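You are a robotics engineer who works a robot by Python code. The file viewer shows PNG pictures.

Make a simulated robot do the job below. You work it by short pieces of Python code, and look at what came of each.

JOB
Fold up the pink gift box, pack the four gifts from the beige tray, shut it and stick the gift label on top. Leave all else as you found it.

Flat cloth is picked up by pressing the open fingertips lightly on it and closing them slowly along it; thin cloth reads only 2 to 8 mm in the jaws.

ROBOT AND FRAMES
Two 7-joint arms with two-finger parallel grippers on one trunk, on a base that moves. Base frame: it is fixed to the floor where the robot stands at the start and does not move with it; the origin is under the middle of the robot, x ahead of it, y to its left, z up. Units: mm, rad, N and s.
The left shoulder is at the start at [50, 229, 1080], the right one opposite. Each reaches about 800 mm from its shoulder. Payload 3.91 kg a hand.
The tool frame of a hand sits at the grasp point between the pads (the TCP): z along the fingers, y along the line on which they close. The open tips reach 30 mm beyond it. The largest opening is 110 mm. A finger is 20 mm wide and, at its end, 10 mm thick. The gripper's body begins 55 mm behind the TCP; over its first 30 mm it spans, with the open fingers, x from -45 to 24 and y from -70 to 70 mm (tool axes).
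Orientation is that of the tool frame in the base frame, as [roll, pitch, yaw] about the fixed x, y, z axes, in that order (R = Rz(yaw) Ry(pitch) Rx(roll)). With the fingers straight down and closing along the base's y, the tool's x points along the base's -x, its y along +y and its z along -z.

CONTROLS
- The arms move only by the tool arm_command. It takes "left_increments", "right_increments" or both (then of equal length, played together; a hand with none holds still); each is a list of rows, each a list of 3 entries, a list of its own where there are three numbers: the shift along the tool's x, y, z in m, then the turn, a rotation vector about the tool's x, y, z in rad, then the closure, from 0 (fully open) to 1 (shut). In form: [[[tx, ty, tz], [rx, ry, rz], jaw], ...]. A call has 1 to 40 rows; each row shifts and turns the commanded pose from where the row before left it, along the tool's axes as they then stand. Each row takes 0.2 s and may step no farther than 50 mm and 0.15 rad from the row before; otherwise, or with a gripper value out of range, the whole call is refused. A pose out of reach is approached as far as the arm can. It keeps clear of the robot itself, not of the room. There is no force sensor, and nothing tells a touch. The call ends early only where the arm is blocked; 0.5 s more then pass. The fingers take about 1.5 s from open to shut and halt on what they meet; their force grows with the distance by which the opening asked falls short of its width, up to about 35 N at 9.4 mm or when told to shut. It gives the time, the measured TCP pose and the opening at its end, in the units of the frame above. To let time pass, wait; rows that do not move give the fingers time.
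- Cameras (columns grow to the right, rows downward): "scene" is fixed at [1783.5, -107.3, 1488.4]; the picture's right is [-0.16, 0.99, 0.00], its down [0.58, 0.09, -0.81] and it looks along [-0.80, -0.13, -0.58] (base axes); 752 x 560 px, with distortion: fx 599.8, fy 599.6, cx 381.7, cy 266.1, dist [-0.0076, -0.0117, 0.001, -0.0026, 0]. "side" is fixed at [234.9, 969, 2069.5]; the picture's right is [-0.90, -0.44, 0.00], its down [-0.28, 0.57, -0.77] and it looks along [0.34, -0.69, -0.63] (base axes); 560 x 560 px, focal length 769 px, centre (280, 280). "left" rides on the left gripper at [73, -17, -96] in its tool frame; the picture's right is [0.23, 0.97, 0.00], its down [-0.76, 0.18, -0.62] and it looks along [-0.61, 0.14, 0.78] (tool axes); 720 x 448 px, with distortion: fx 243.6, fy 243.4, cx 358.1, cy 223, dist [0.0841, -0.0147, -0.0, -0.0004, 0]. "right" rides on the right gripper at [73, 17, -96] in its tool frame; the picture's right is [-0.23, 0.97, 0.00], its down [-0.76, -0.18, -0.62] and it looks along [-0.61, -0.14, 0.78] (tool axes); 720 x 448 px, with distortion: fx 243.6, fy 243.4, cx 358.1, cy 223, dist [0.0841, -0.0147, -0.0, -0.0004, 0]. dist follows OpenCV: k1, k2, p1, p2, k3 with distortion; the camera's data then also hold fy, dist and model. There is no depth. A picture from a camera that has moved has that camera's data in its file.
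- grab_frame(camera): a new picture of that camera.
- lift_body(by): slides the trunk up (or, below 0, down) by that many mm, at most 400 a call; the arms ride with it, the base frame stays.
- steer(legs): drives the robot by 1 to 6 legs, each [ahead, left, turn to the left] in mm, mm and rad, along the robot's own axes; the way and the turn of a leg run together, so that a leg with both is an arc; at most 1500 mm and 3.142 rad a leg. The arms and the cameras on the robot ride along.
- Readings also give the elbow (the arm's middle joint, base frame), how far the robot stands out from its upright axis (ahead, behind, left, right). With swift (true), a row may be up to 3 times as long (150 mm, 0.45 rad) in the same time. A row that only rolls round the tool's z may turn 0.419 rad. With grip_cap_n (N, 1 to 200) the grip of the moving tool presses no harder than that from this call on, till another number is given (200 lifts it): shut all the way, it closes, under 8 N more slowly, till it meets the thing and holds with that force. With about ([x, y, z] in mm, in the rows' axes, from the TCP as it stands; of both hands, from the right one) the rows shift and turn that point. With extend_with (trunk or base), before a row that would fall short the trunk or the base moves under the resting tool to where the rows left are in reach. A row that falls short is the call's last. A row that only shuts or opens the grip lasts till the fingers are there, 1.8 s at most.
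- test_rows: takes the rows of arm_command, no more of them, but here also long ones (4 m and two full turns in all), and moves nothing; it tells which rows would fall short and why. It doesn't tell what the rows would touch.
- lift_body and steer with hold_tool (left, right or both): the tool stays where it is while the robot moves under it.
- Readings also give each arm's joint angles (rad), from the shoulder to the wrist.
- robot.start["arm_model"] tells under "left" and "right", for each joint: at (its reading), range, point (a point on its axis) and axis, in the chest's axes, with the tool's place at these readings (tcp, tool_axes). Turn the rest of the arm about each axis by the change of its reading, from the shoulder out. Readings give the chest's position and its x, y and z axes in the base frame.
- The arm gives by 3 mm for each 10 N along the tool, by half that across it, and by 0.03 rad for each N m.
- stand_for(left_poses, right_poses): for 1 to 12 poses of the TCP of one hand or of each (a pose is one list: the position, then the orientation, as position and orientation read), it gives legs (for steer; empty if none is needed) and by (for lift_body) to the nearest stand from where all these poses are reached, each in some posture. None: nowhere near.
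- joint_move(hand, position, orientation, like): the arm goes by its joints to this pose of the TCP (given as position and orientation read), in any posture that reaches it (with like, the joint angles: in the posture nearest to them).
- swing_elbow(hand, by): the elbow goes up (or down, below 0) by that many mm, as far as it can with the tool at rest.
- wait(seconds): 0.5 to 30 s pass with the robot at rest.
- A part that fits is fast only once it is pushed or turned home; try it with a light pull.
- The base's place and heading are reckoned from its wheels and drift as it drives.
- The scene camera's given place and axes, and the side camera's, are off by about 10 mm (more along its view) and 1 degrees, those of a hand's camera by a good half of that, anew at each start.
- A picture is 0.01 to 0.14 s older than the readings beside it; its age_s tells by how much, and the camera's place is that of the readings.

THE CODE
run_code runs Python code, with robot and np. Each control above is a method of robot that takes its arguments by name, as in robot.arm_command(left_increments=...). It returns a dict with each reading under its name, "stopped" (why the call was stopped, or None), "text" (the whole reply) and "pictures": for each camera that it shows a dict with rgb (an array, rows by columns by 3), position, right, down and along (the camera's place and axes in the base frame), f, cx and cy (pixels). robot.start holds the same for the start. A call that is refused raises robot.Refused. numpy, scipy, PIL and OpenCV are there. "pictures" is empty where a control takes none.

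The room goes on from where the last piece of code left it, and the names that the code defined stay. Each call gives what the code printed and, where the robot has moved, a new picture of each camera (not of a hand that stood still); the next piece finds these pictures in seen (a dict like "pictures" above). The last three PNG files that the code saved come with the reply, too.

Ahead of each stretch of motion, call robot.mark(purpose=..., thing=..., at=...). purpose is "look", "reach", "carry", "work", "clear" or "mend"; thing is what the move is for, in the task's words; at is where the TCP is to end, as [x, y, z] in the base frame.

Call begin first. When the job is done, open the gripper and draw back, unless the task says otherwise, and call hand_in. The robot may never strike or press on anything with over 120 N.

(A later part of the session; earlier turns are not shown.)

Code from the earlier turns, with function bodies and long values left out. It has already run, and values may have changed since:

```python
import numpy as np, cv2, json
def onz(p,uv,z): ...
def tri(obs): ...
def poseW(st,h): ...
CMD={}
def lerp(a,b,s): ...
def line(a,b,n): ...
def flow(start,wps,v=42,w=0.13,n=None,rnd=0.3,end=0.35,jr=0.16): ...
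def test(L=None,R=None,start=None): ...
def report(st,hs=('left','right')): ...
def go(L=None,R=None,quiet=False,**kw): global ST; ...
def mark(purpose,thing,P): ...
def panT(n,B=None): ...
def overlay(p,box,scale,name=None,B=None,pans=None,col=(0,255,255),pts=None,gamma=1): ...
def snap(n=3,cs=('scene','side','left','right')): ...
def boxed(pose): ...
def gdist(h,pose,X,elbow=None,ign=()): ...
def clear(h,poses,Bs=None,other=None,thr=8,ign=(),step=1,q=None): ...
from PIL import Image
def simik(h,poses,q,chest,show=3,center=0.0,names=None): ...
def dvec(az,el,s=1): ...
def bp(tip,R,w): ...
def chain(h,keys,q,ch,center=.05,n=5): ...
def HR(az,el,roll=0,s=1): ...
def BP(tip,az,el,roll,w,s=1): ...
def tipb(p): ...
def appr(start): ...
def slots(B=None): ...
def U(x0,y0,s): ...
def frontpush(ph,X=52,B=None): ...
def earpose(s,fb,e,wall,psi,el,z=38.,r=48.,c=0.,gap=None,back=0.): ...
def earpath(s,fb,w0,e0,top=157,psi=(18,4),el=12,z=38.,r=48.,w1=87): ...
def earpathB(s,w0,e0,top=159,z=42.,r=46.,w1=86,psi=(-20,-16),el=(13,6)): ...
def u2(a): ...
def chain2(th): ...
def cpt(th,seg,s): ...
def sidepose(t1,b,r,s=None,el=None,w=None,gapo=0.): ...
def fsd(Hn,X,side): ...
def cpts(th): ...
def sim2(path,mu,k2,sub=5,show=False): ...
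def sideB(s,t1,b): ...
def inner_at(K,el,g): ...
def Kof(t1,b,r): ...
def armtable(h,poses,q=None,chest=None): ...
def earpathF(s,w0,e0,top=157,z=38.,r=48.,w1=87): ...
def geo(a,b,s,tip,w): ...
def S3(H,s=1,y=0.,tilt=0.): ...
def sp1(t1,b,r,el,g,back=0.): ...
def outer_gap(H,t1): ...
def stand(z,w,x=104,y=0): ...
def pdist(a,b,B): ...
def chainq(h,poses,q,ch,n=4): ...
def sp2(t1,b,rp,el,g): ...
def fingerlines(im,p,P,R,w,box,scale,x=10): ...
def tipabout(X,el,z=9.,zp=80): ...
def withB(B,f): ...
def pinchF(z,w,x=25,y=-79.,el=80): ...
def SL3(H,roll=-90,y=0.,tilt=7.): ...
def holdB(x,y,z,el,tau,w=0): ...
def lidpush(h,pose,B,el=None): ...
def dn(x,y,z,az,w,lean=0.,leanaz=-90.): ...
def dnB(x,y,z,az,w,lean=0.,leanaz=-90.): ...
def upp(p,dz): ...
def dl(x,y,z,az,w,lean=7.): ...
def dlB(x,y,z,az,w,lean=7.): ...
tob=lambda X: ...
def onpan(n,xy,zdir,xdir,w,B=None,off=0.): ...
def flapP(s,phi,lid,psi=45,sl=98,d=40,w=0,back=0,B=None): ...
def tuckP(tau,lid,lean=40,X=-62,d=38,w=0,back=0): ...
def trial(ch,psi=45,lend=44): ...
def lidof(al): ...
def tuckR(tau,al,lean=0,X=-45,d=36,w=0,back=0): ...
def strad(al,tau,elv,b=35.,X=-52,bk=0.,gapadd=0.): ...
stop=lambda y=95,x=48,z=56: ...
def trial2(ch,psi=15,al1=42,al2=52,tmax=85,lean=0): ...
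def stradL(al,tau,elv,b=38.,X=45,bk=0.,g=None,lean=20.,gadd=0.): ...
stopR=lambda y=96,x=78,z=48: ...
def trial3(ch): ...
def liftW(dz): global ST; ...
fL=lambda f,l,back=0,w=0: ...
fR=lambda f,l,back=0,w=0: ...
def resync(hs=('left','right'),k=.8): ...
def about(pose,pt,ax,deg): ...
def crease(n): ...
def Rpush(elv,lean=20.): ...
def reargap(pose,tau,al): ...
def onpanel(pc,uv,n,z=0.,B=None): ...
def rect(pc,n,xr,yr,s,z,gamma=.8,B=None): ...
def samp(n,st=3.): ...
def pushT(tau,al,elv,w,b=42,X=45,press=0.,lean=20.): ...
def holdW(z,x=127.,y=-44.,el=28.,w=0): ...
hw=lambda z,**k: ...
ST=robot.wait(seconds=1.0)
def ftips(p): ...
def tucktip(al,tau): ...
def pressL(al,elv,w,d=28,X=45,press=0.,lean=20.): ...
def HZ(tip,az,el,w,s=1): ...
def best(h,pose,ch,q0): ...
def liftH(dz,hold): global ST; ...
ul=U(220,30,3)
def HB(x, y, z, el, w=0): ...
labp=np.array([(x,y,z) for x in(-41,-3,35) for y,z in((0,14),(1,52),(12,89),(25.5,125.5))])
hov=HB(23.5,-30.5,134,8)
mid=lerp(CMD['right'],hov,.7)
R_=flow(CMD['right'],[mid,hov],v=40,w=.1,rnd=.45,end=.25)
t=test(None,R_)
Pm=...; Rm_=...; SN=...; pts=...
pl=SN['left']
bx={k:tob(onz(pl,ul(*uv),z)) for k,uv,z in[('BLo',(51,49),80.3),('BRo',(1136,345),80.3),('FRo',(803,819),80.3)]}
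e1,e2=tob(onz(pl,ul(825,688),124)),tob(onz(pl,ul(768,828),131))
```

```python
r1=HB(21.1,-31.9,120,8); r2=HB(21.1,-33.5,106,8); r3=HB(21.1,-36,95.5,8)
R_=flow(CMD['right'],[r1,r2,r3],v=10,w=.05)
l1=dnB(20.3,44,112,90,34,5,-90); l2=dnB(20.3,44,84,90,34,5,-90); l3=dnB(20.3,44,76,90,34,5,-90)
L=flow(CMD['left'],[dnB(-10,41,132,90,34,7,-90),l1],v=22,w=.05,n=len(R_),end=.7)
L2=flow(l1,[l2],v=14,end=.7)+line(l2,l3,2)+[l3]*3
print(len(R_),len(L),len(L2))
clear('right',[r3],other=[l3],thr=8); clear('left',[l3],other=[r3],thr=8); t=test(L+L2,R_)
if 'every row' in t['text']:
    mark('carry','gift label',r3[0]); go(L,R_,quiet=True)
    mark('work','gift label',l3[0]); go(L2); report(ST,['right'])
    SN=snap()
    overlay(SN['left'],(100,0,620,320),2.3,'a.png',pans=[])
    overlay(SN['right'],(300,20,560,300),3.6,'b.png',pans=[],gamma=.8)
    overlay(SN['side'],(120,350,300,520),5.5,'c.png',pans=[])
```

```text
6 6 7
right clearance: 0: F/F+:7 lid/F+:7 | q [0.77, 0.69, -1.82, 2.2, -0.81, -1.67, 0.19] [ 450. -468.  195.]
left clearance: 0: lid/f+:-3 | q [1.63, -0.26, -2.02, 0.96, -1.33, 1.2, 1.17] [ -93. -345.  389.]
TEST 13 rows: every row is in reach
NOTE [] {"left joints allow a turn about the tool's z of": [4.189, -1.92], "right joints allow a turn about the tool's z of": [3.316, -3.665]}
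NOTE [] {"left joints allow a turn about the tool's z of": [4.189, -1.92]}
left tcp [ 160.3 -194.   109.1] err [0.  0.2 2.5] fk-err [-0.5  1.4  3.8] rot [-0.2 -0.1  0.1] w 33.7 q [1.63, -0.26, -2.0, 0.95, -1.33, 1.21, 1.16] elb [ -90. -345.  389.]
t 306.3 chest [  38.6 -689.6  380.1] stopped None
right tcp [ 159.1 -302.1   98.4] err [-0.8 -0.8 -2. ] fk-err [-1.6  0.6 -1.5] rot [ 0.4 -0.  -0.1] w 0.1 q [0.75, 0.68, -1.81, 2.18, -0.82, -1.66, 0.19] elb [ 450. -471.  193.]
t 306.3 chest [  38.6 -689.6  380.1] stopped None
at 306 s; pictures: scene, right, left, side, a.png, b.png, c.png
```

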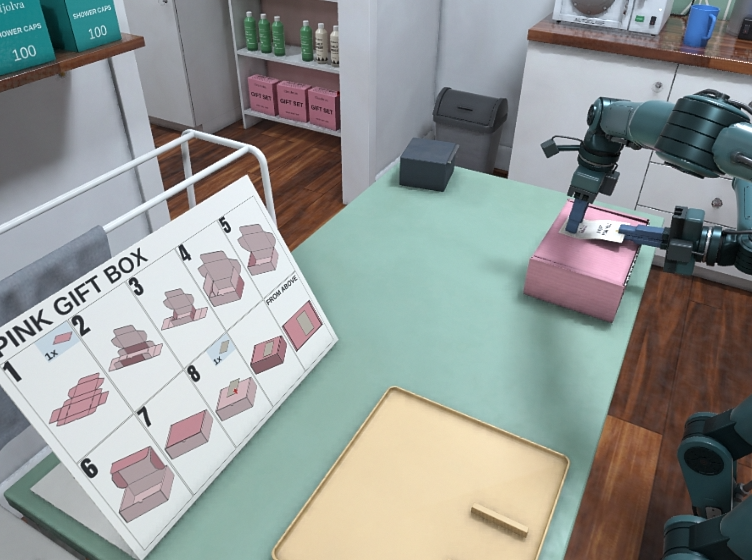

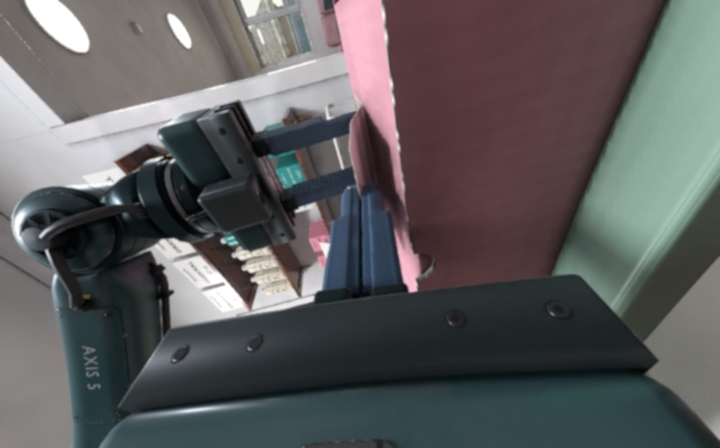

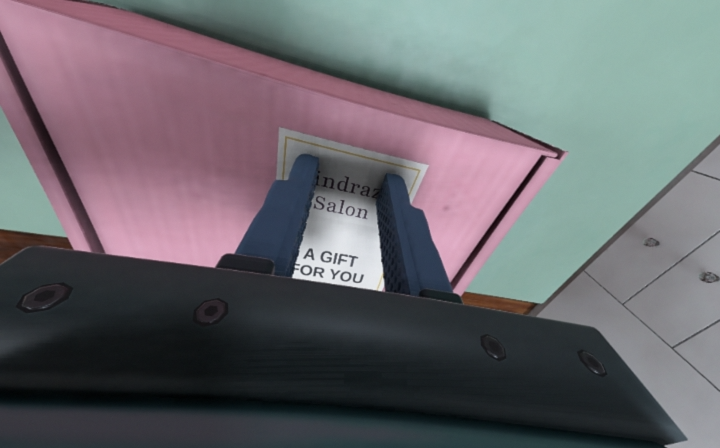

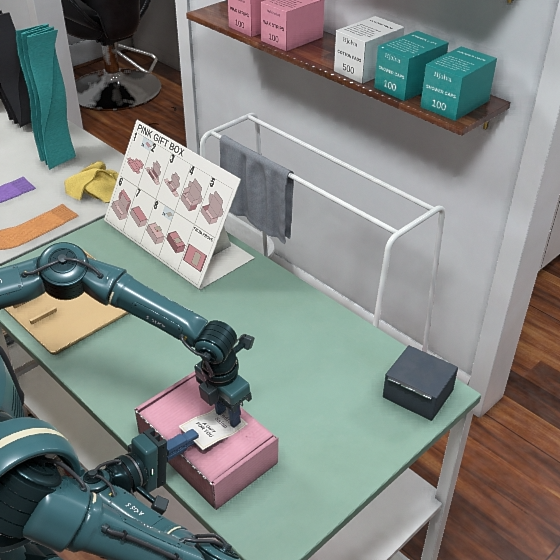

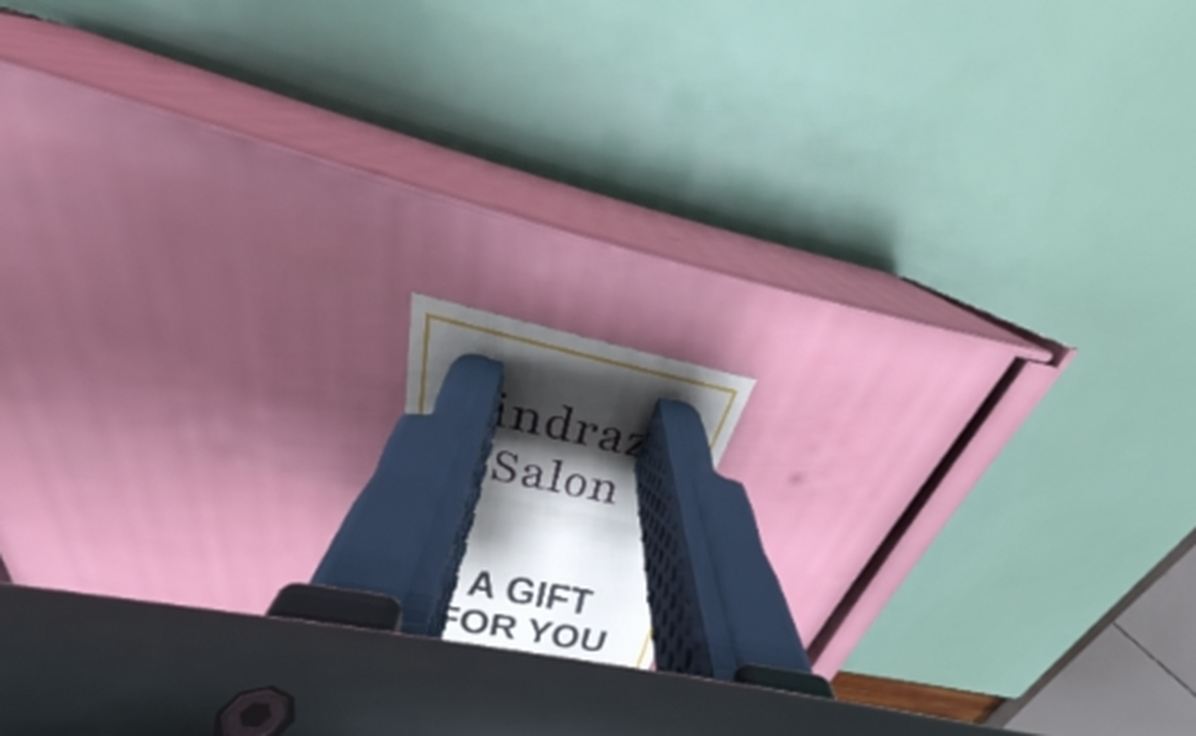

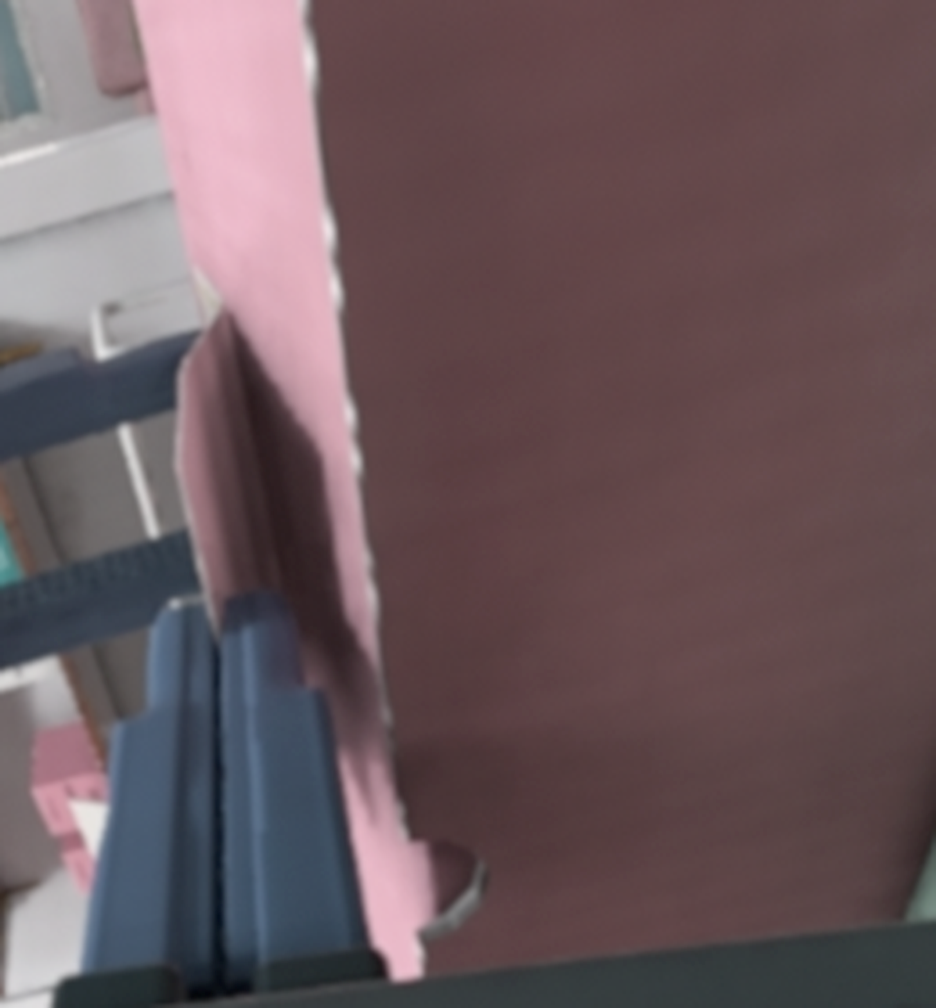

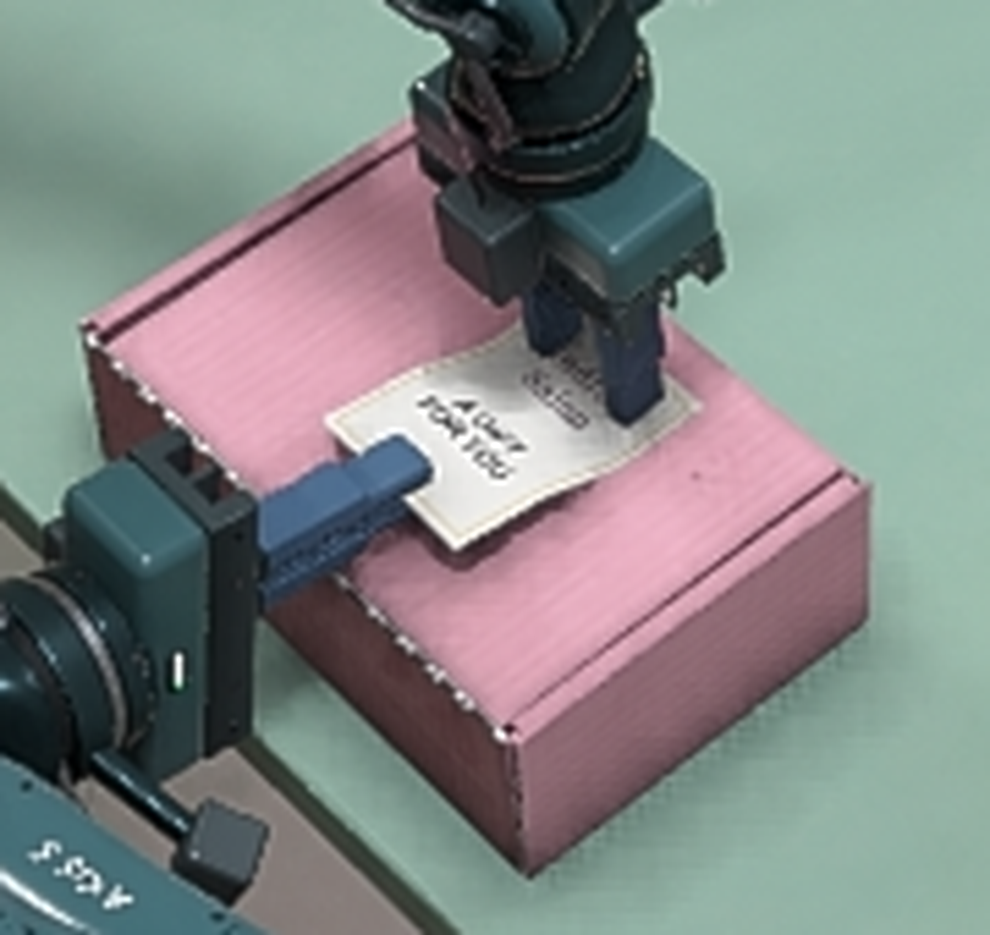

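```python
o1=HB(21.1,-36,98,8,6); o2=HB(21.1,-38,100.5,8,11); o3=HB(26,-62,102,8,11); o4=HB(70,-70,122,9,16)
Rrest=HZ((385,-275,165),96,12,70,-1)
R_=[o1,o2]+flow(o2,[o3,o4,Rrest],v=34,w=.1,rnd=.35)
R_=[o1,o2,lerp(o2,o3,.45),o3]+flow(o3,[o4,Rrest],v=38,w=.1,rnd=.4)
clear('right',R_,other=[CMD['left']],thr=8); t=test(None,R_)
if 'every row' in t['text']:
    mark('clear','gift label',Rrest[0]); go(None,R_)
    SN=snap()
    overlay(SN['left'],(100,0,620,320),2.3,'a.png',pans=[])
    overlay(SN['scene'],(510,170,700,340),5.5,'b.png',pans=[])
    overlay(SN['side'],(120,350,300,520),5.5,'c.png',pans=[])
```

```text
right clearance: 0: F/F+:6 lid/F+:6; 1: F/F+:6 lid/F+:7 tuck/F+:8; 2: F/F+:5 lid/F+:7 tuck/F+:7 | q [1.0, 1.71, -1.82, 2.37, -0.95, -0.78, 0.65] [ 577. -662.  389.]
TEST 12 rows: every row is in reach
NOTE [] {"right joints allow a turn about the tool's z of": [2.443, -3.665]}
right tcp [ 386.  -304.7  171.3] err [-2.  -0.5  0.1] fk-err [-2.3 -1.4 -0.8] rot [ 0.2 -0.4 -0. ] w 69.8 q [0.94, 1.7, -1.78, 2.38, -0.94, -0.8, 0.64] elb [ 579. -657.  388.]
t 309.8 chest [  39.1 -690.7  380. ] stopped None
at 310 s; pictures: scene, right, side, a.png, b.png, c.png
```

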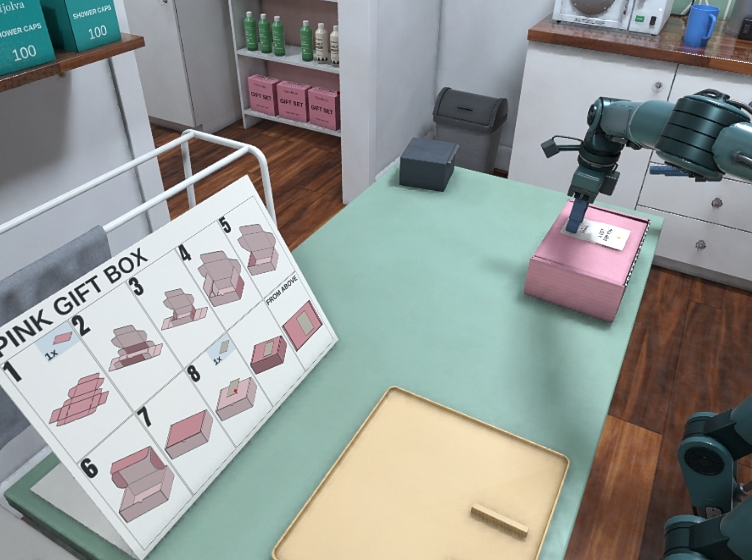

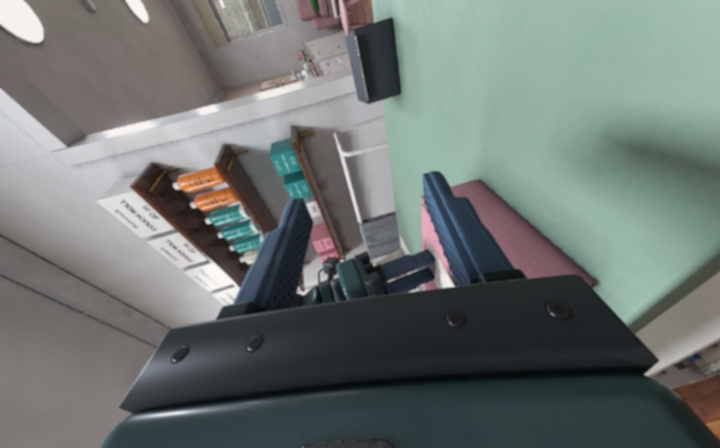

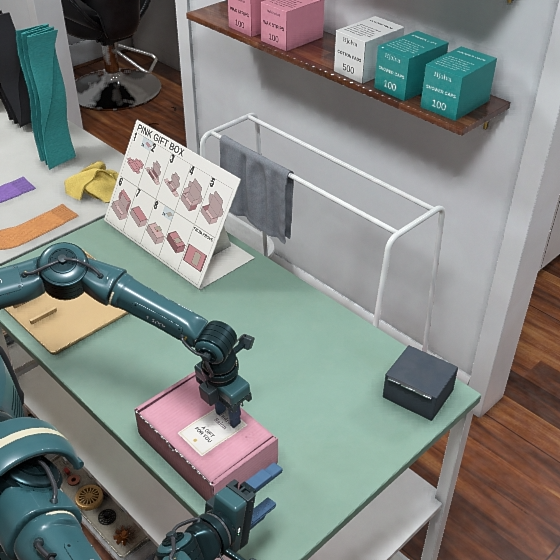

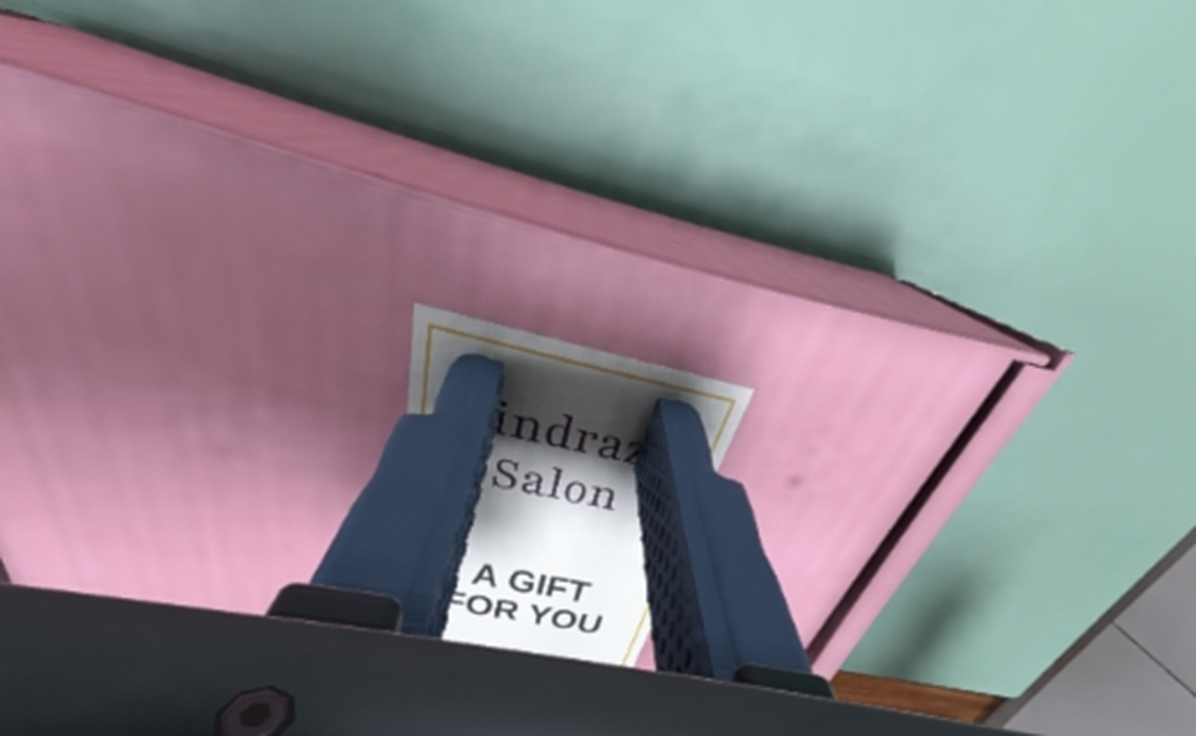

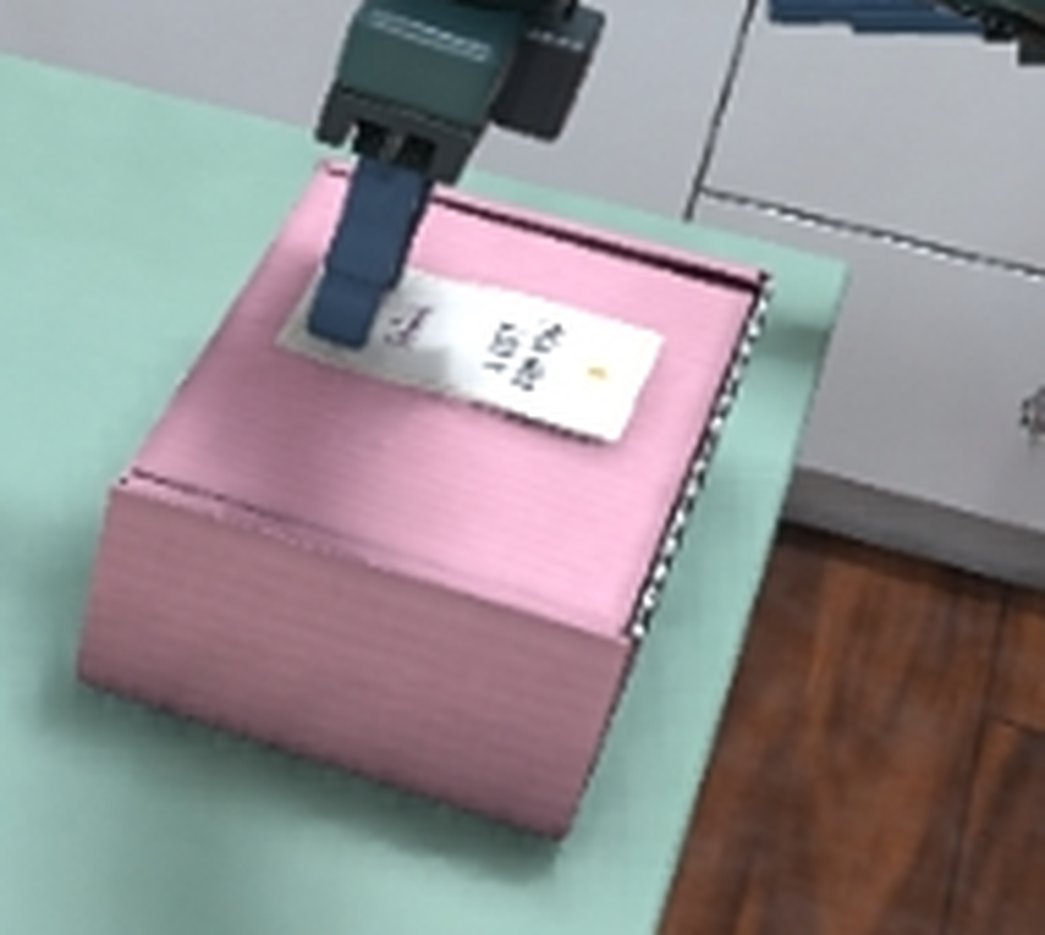

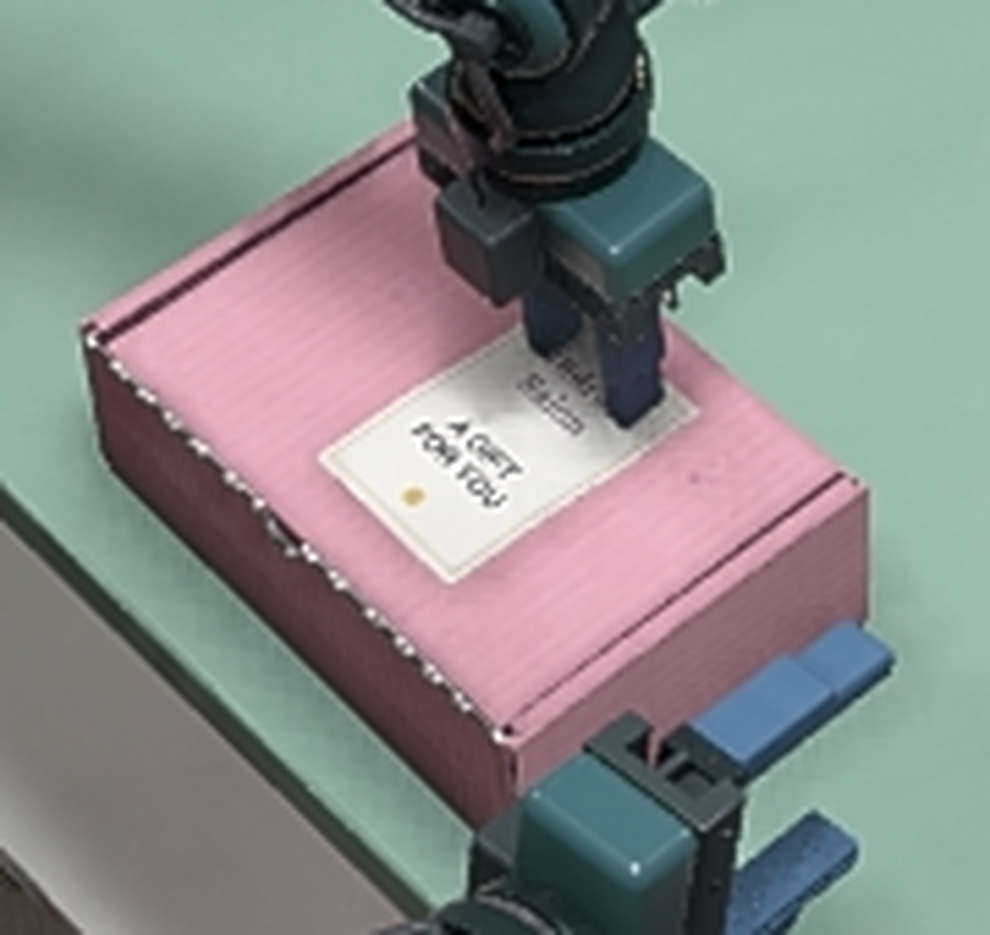

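```python
def lp(y,z,lean=1.): return dnB(20.3,y,z,90,34,lean,-90)
def dab(y0,z0,y1,z1,l0=1.):
    return [lp(y0,z0+10,l0),lp(y0+.3*(y1-y0),z0+15,(l0+1)/2),lp(y0+.8*(y1-y0),z1+16),lp(y1,z1+10),lp(y1,z1+4),lp(y1,z1)]+[lp(y1,z1)]*4
La=dab(44,76,2,73.5,5.); Lb=dab(2,73.5,-37,72.6)
t=test(La+Lb)
if 'every row' in t['text']:
    mark('work','gift label',La[-1][0]); go(La)
    S1=snap(3,('left','scene'))
    mark('work','gift label',Lb[-1][0]); go(Lb)
    SN=snap()
    Image.fromarray(np.vstack([overlay(S1['left'],(100,0,620,300),2.,pans=[]),overlay(SN['left'],(100,0,620,300),2.,pans=[])])).save('a.png')
    overlay(SN['scene'],(510,170,700,340),5.5,'b.png',pans=[])
    overlay(SN['side'],(120,350,300,520),5.5,'c.png',pans=[])
```

```text
TEST 20 rows: every row is in reach
NOTE [] {"left joints allow a turn about the tool's z of": [4.189, -1.745]}
left tcp [ 161.  -232.3  109.3] err [1.2 1.9 5.1] fk-err [0.2 1.1 4.3] rot [ 0.5 -0.   0.1] w 33.6 q [1.65, -0.22, -1.99, 1.11, -1.32, 1.21, 1.26] elb [-103. -345.  396.]
t 311.9 chest [  39.  -690.7  380. ] stopped None
NOTE [] {"left joints allow a turn about the tool's z of": [4.363, -1.745]}
left tcp [ 161.3 -272.9  107.5] err [1.9 0.2 4.2] fk-err [0.9 0.2 3.3] rot [ 0.5 -0.   0.1] w 33.8 q [1.69, -0.2, -2.0, 1.29, -1.34, 1.17, 1.41] elb [-113. -341.  407.]
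t 314.0 chest [  38.9 -690.7  380. ] stopped None
at 314 s; pictures: scene, left, side, a.png, b.png, c.png
```

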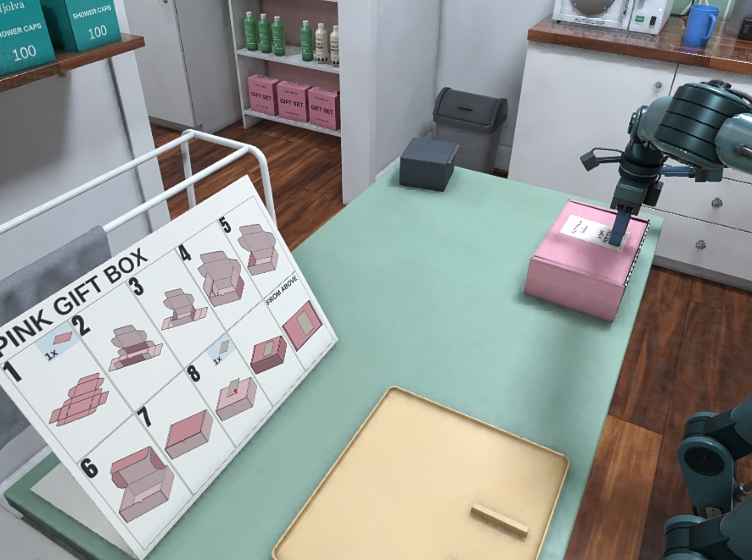

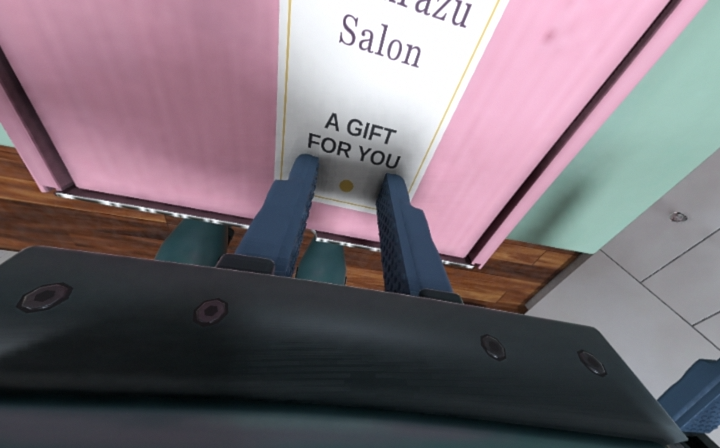

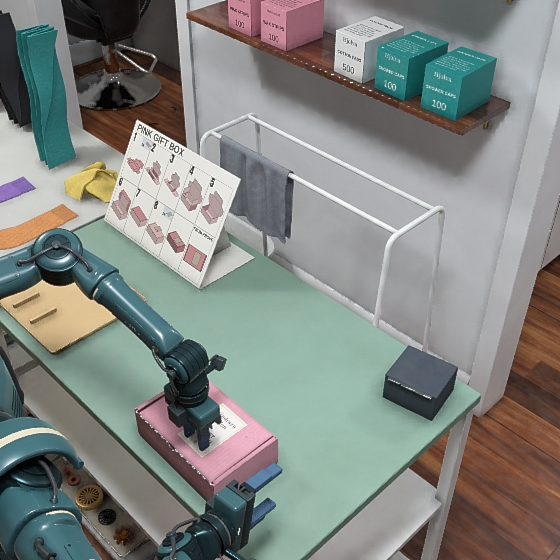

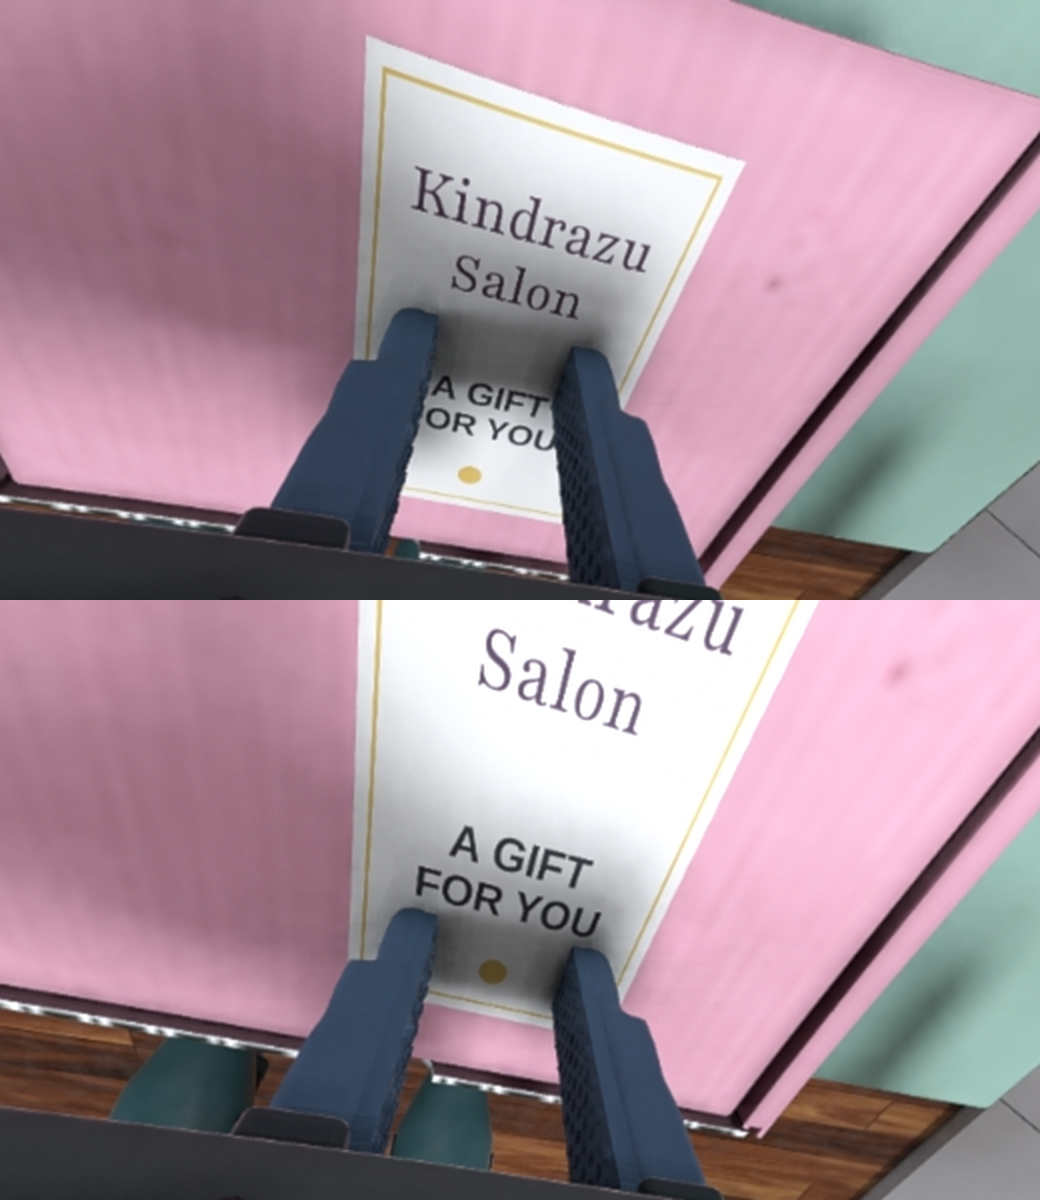

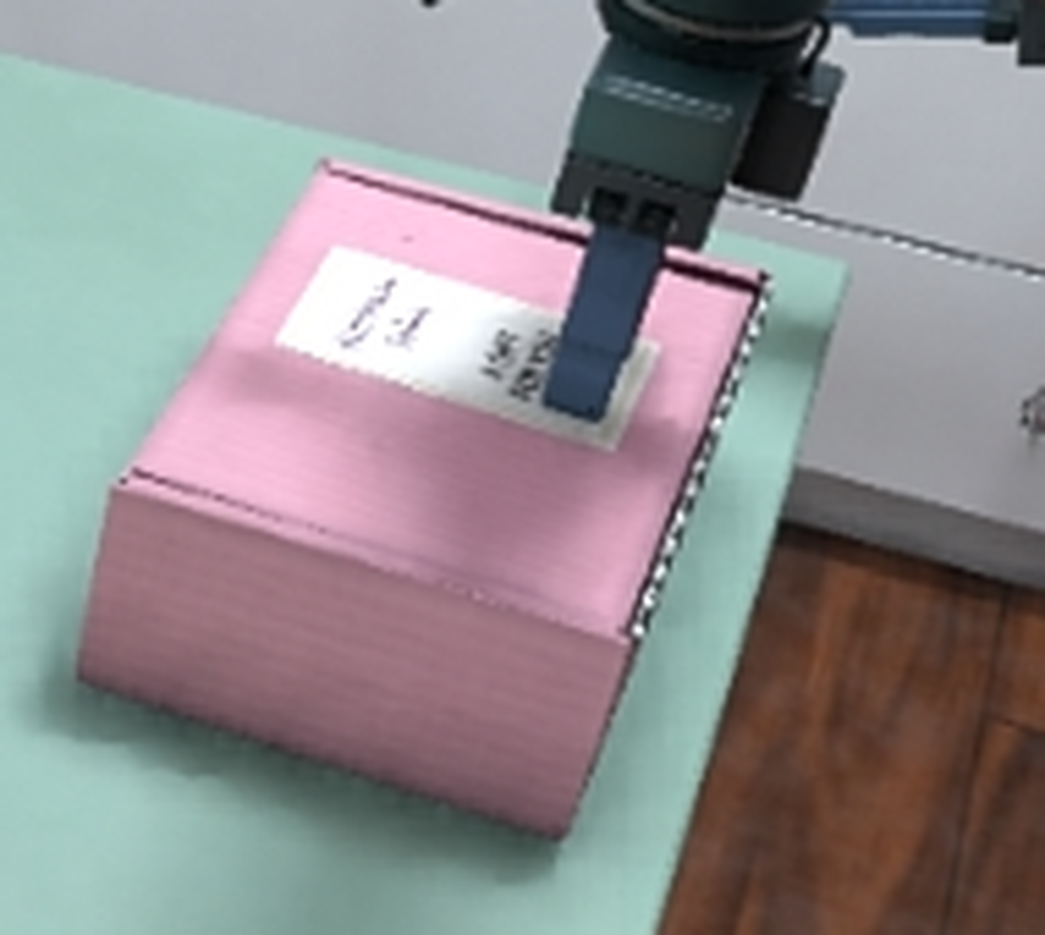

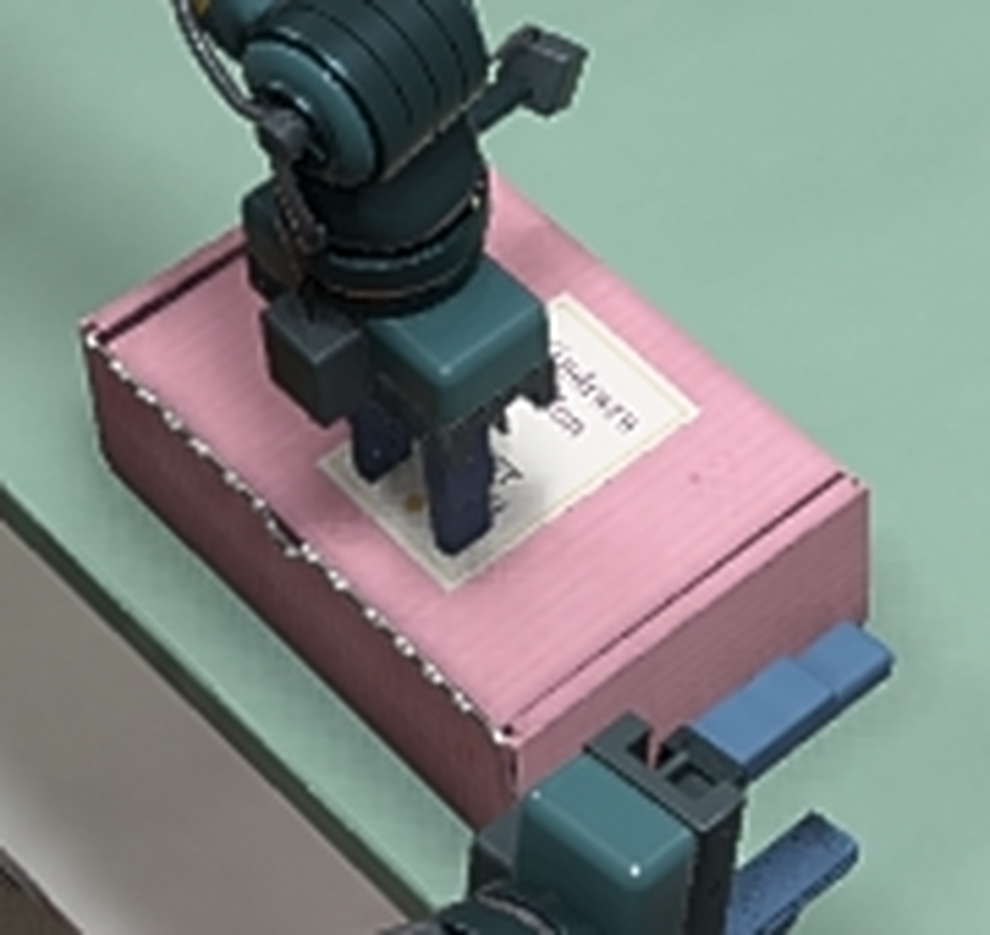

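```python
S_prev=SN
l_up=dnB(-22,-14,150,90,70,8,-100)
L=flow(CMD['left'],[lp(-37,96),l_up],v=26,w=.08,end=.7)
mark('clear','gift label',l_up[0]); go(L)
SN=snap(8)
overlay(SN['left'],(160,0,620,300),2.6,'a.png',pans=[])
overlay(SN['scene'],(510,170,700,340),5.5,'b.png',pans=[])
overlay(SN['side'],(120,350,300,520),5.5,'c.png',pans=[])
```

```text
NOTE [] {"left joints allow a turn about the tool's z of": [4.363, -1.571]}
left tcp [ 119.2 -251.7  182.7] err [2.7 1.6 2.3] fk-err [2.2 2.6 2.9] rot [0.2 0.1 0.2] w 69.9 q [1.89, -0.03, -1.96, 1.5, -1.35, 1.17, 1.45] elb [-162. -345.  469.]
t 315.5 chest [  39.  -689.3  378.8] stopped None
at 315 s; pictures: scene, left, side, a.png, b.png, c.png
```

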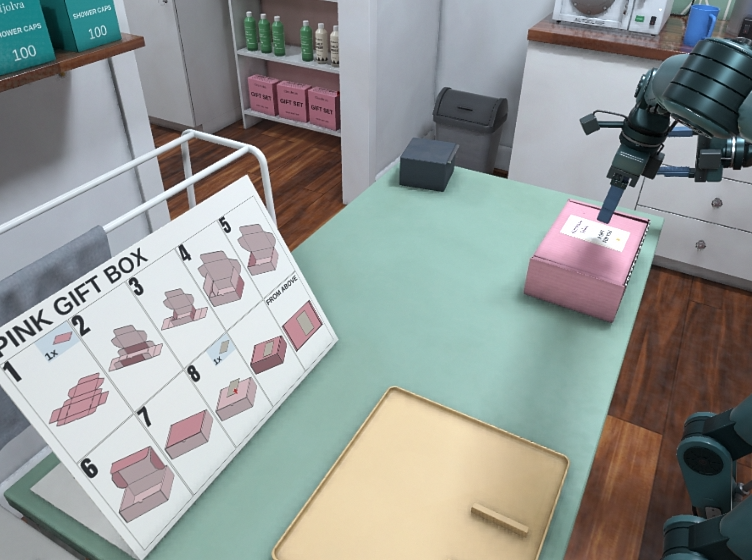

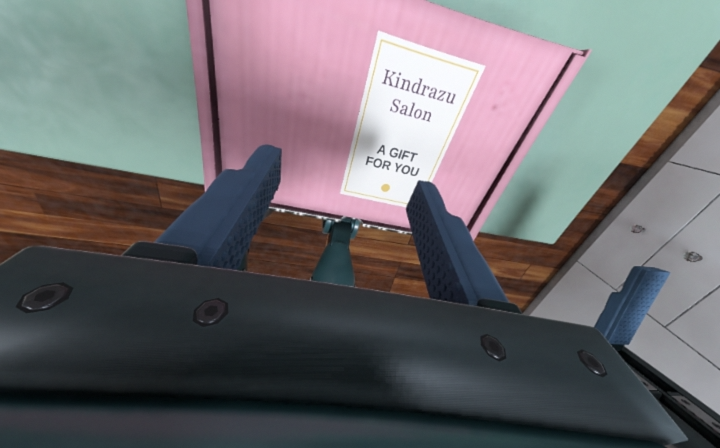

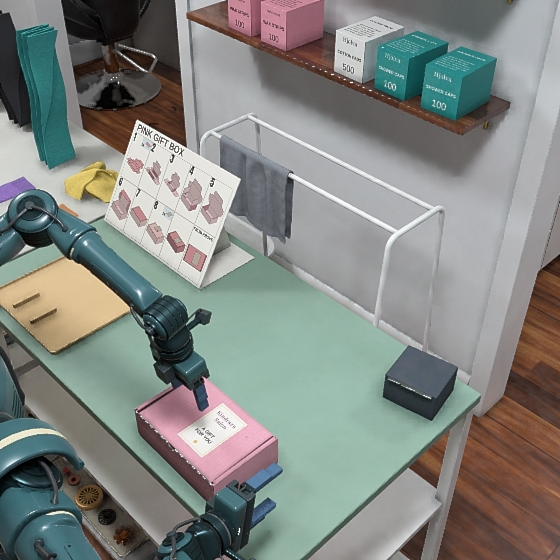

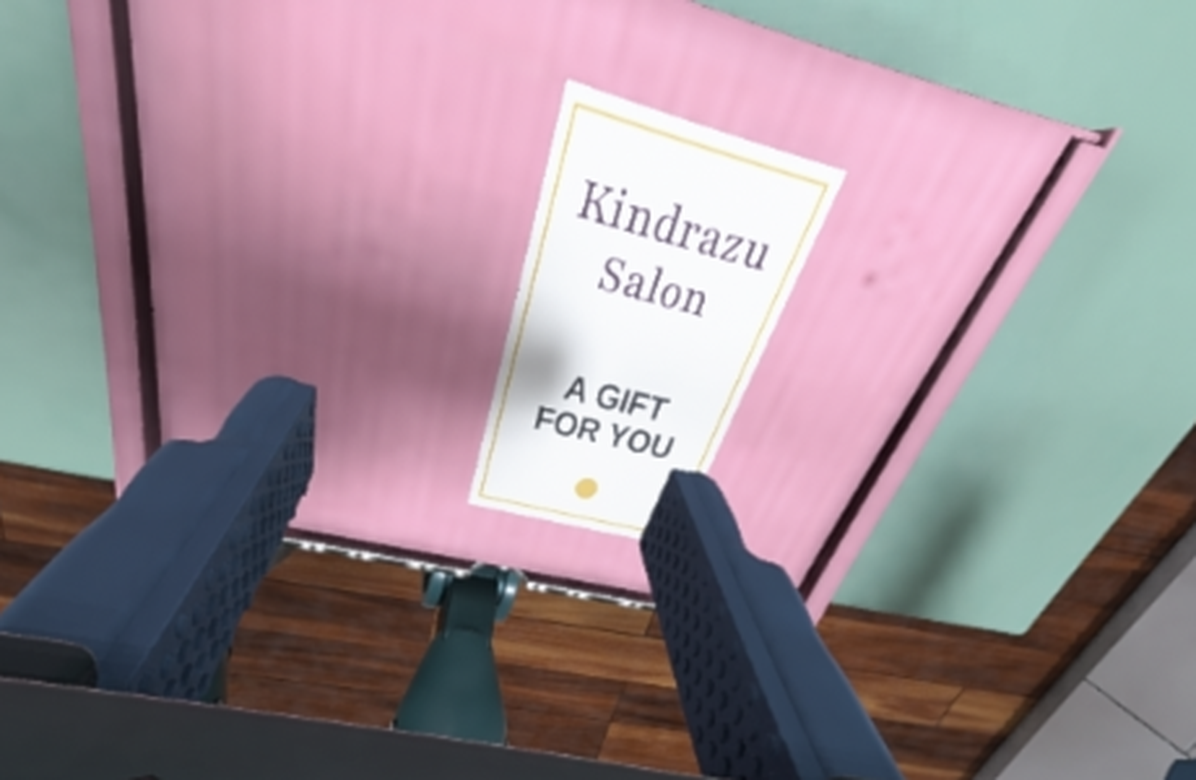

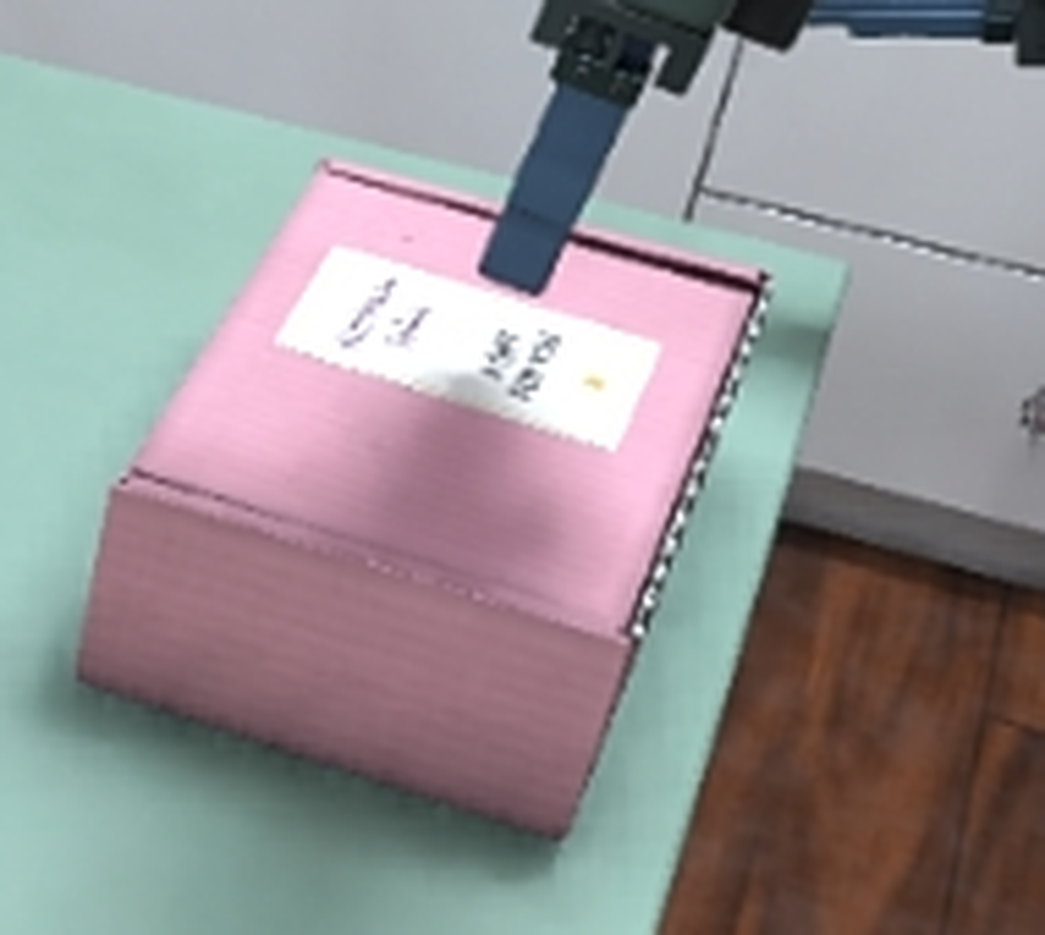

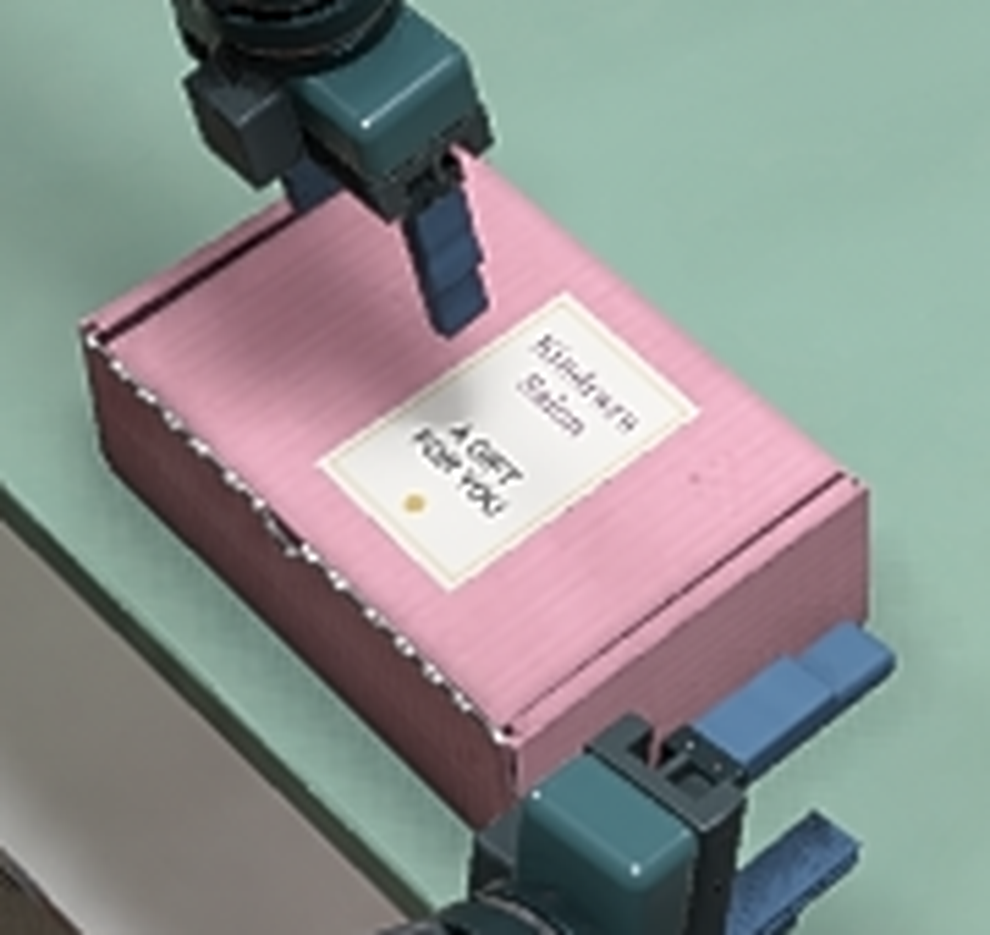

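```python
uc=U(120,350,5.5); sd=SN['side']
lab=np.array([tob(onz(sd,uc(*uv),z)) for uv,z in[((315,463),77.3),((448,591),77.3),((701,411),79),((566,291),79)]])
bxs=np.array([tob(onz(sd,uc(*uv),80.3)) for uv in[(81,326),(512,742),(872,486)]]); cen=(bxs[0]+bxs[2])/2
ax=lab[2]+lab[3]-lab[0]-lab[1]; bx_=bxs[1]-bxs[0]
print('label centre from box centre',(lab.mean(0)-cen).round(1),'angle',np.degrees(np.arctan2(ax[1],ax[0])-np.arctan2(bx_[1],bx_[0])).round(1))
Lrest=dn(-110,-290,215,90,110,12,-100)
L=flow(CMD['left'],[Lrest],v=42,w=.1)
Rend=[CMD['right'][0]+[25,0,25],CMD['right'][1],0.]
R_=flow(CMD['right'],[Rend],v=42,n=len(L))
clear('left',L,other=R_,thr=25); clear('right',R_,thr=25); t=test(L,R_)
if 'every row' in t['text']:
    mark('clear','gift box',Lrest[0]); go(L,R_)
    SN=snap(6,('scene','side'))
    s0=robot.start['pictures']
    Image.fromarray(np.hstack([s0['scene']['rgb'],SN['scene']['rgb']])).save('a.png')
    Image.fromarray(np.hstack([s0['side']['rgb'],SN['side']['rgb']])).resize((1680,840),Image.LANCZOS).save('b.png')
    overlay(SN['side'],(120,350,300,520),5.5,'c.png',pans=[])
```

```text
label centre from box centre [19.3  2.3 -2.1] angle 89.9
left clearance: ok | q [2.19, 0.75, -2.08, 2.18, -1.43, 1.19, 1.33] [-389. -440.  509.]
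right clearance: ok | q [0.98, 1.83, -1.72, 2.38, -0.95, -0.65, 0.72] [ 573. -690.  410.]
TEST 8 rows: every row is in reach
NOTE [] {"left joints allow a turn about the tool's z of": [4.363, -1.745], "right joints allow a turn about the tool's z of": [3.316, -3.84]}
left tcp [-111.3 -296.   245.8] err [-0.2  0.1  1.5] fk-err [ 0.4 -1.4  1.5] rot [-0.1  0.2  0.3] w 107.8 q [2.17, 0.76, -2.06, 2.18, -1.44, 1.21, 1.34] elb [-388. -441.  505.]
right tcp [ 412.1 -303.9  195.8] err [-1.   0.3 -0.4] fk-err [-0.2 -1.9 -1.3] rot [ 0.  -0.3  0. ] w 108.1 q [1.03, 1.83, -1.76, 2.38, -0.94, -0.64, 0.7] elb [ 575. -692.  407.]
t 317.4 chest [  40.3 -691.2  378.6] stopped None
at 317 s; pictures: scene, right, left, side, a.png, b.png, c.png
```

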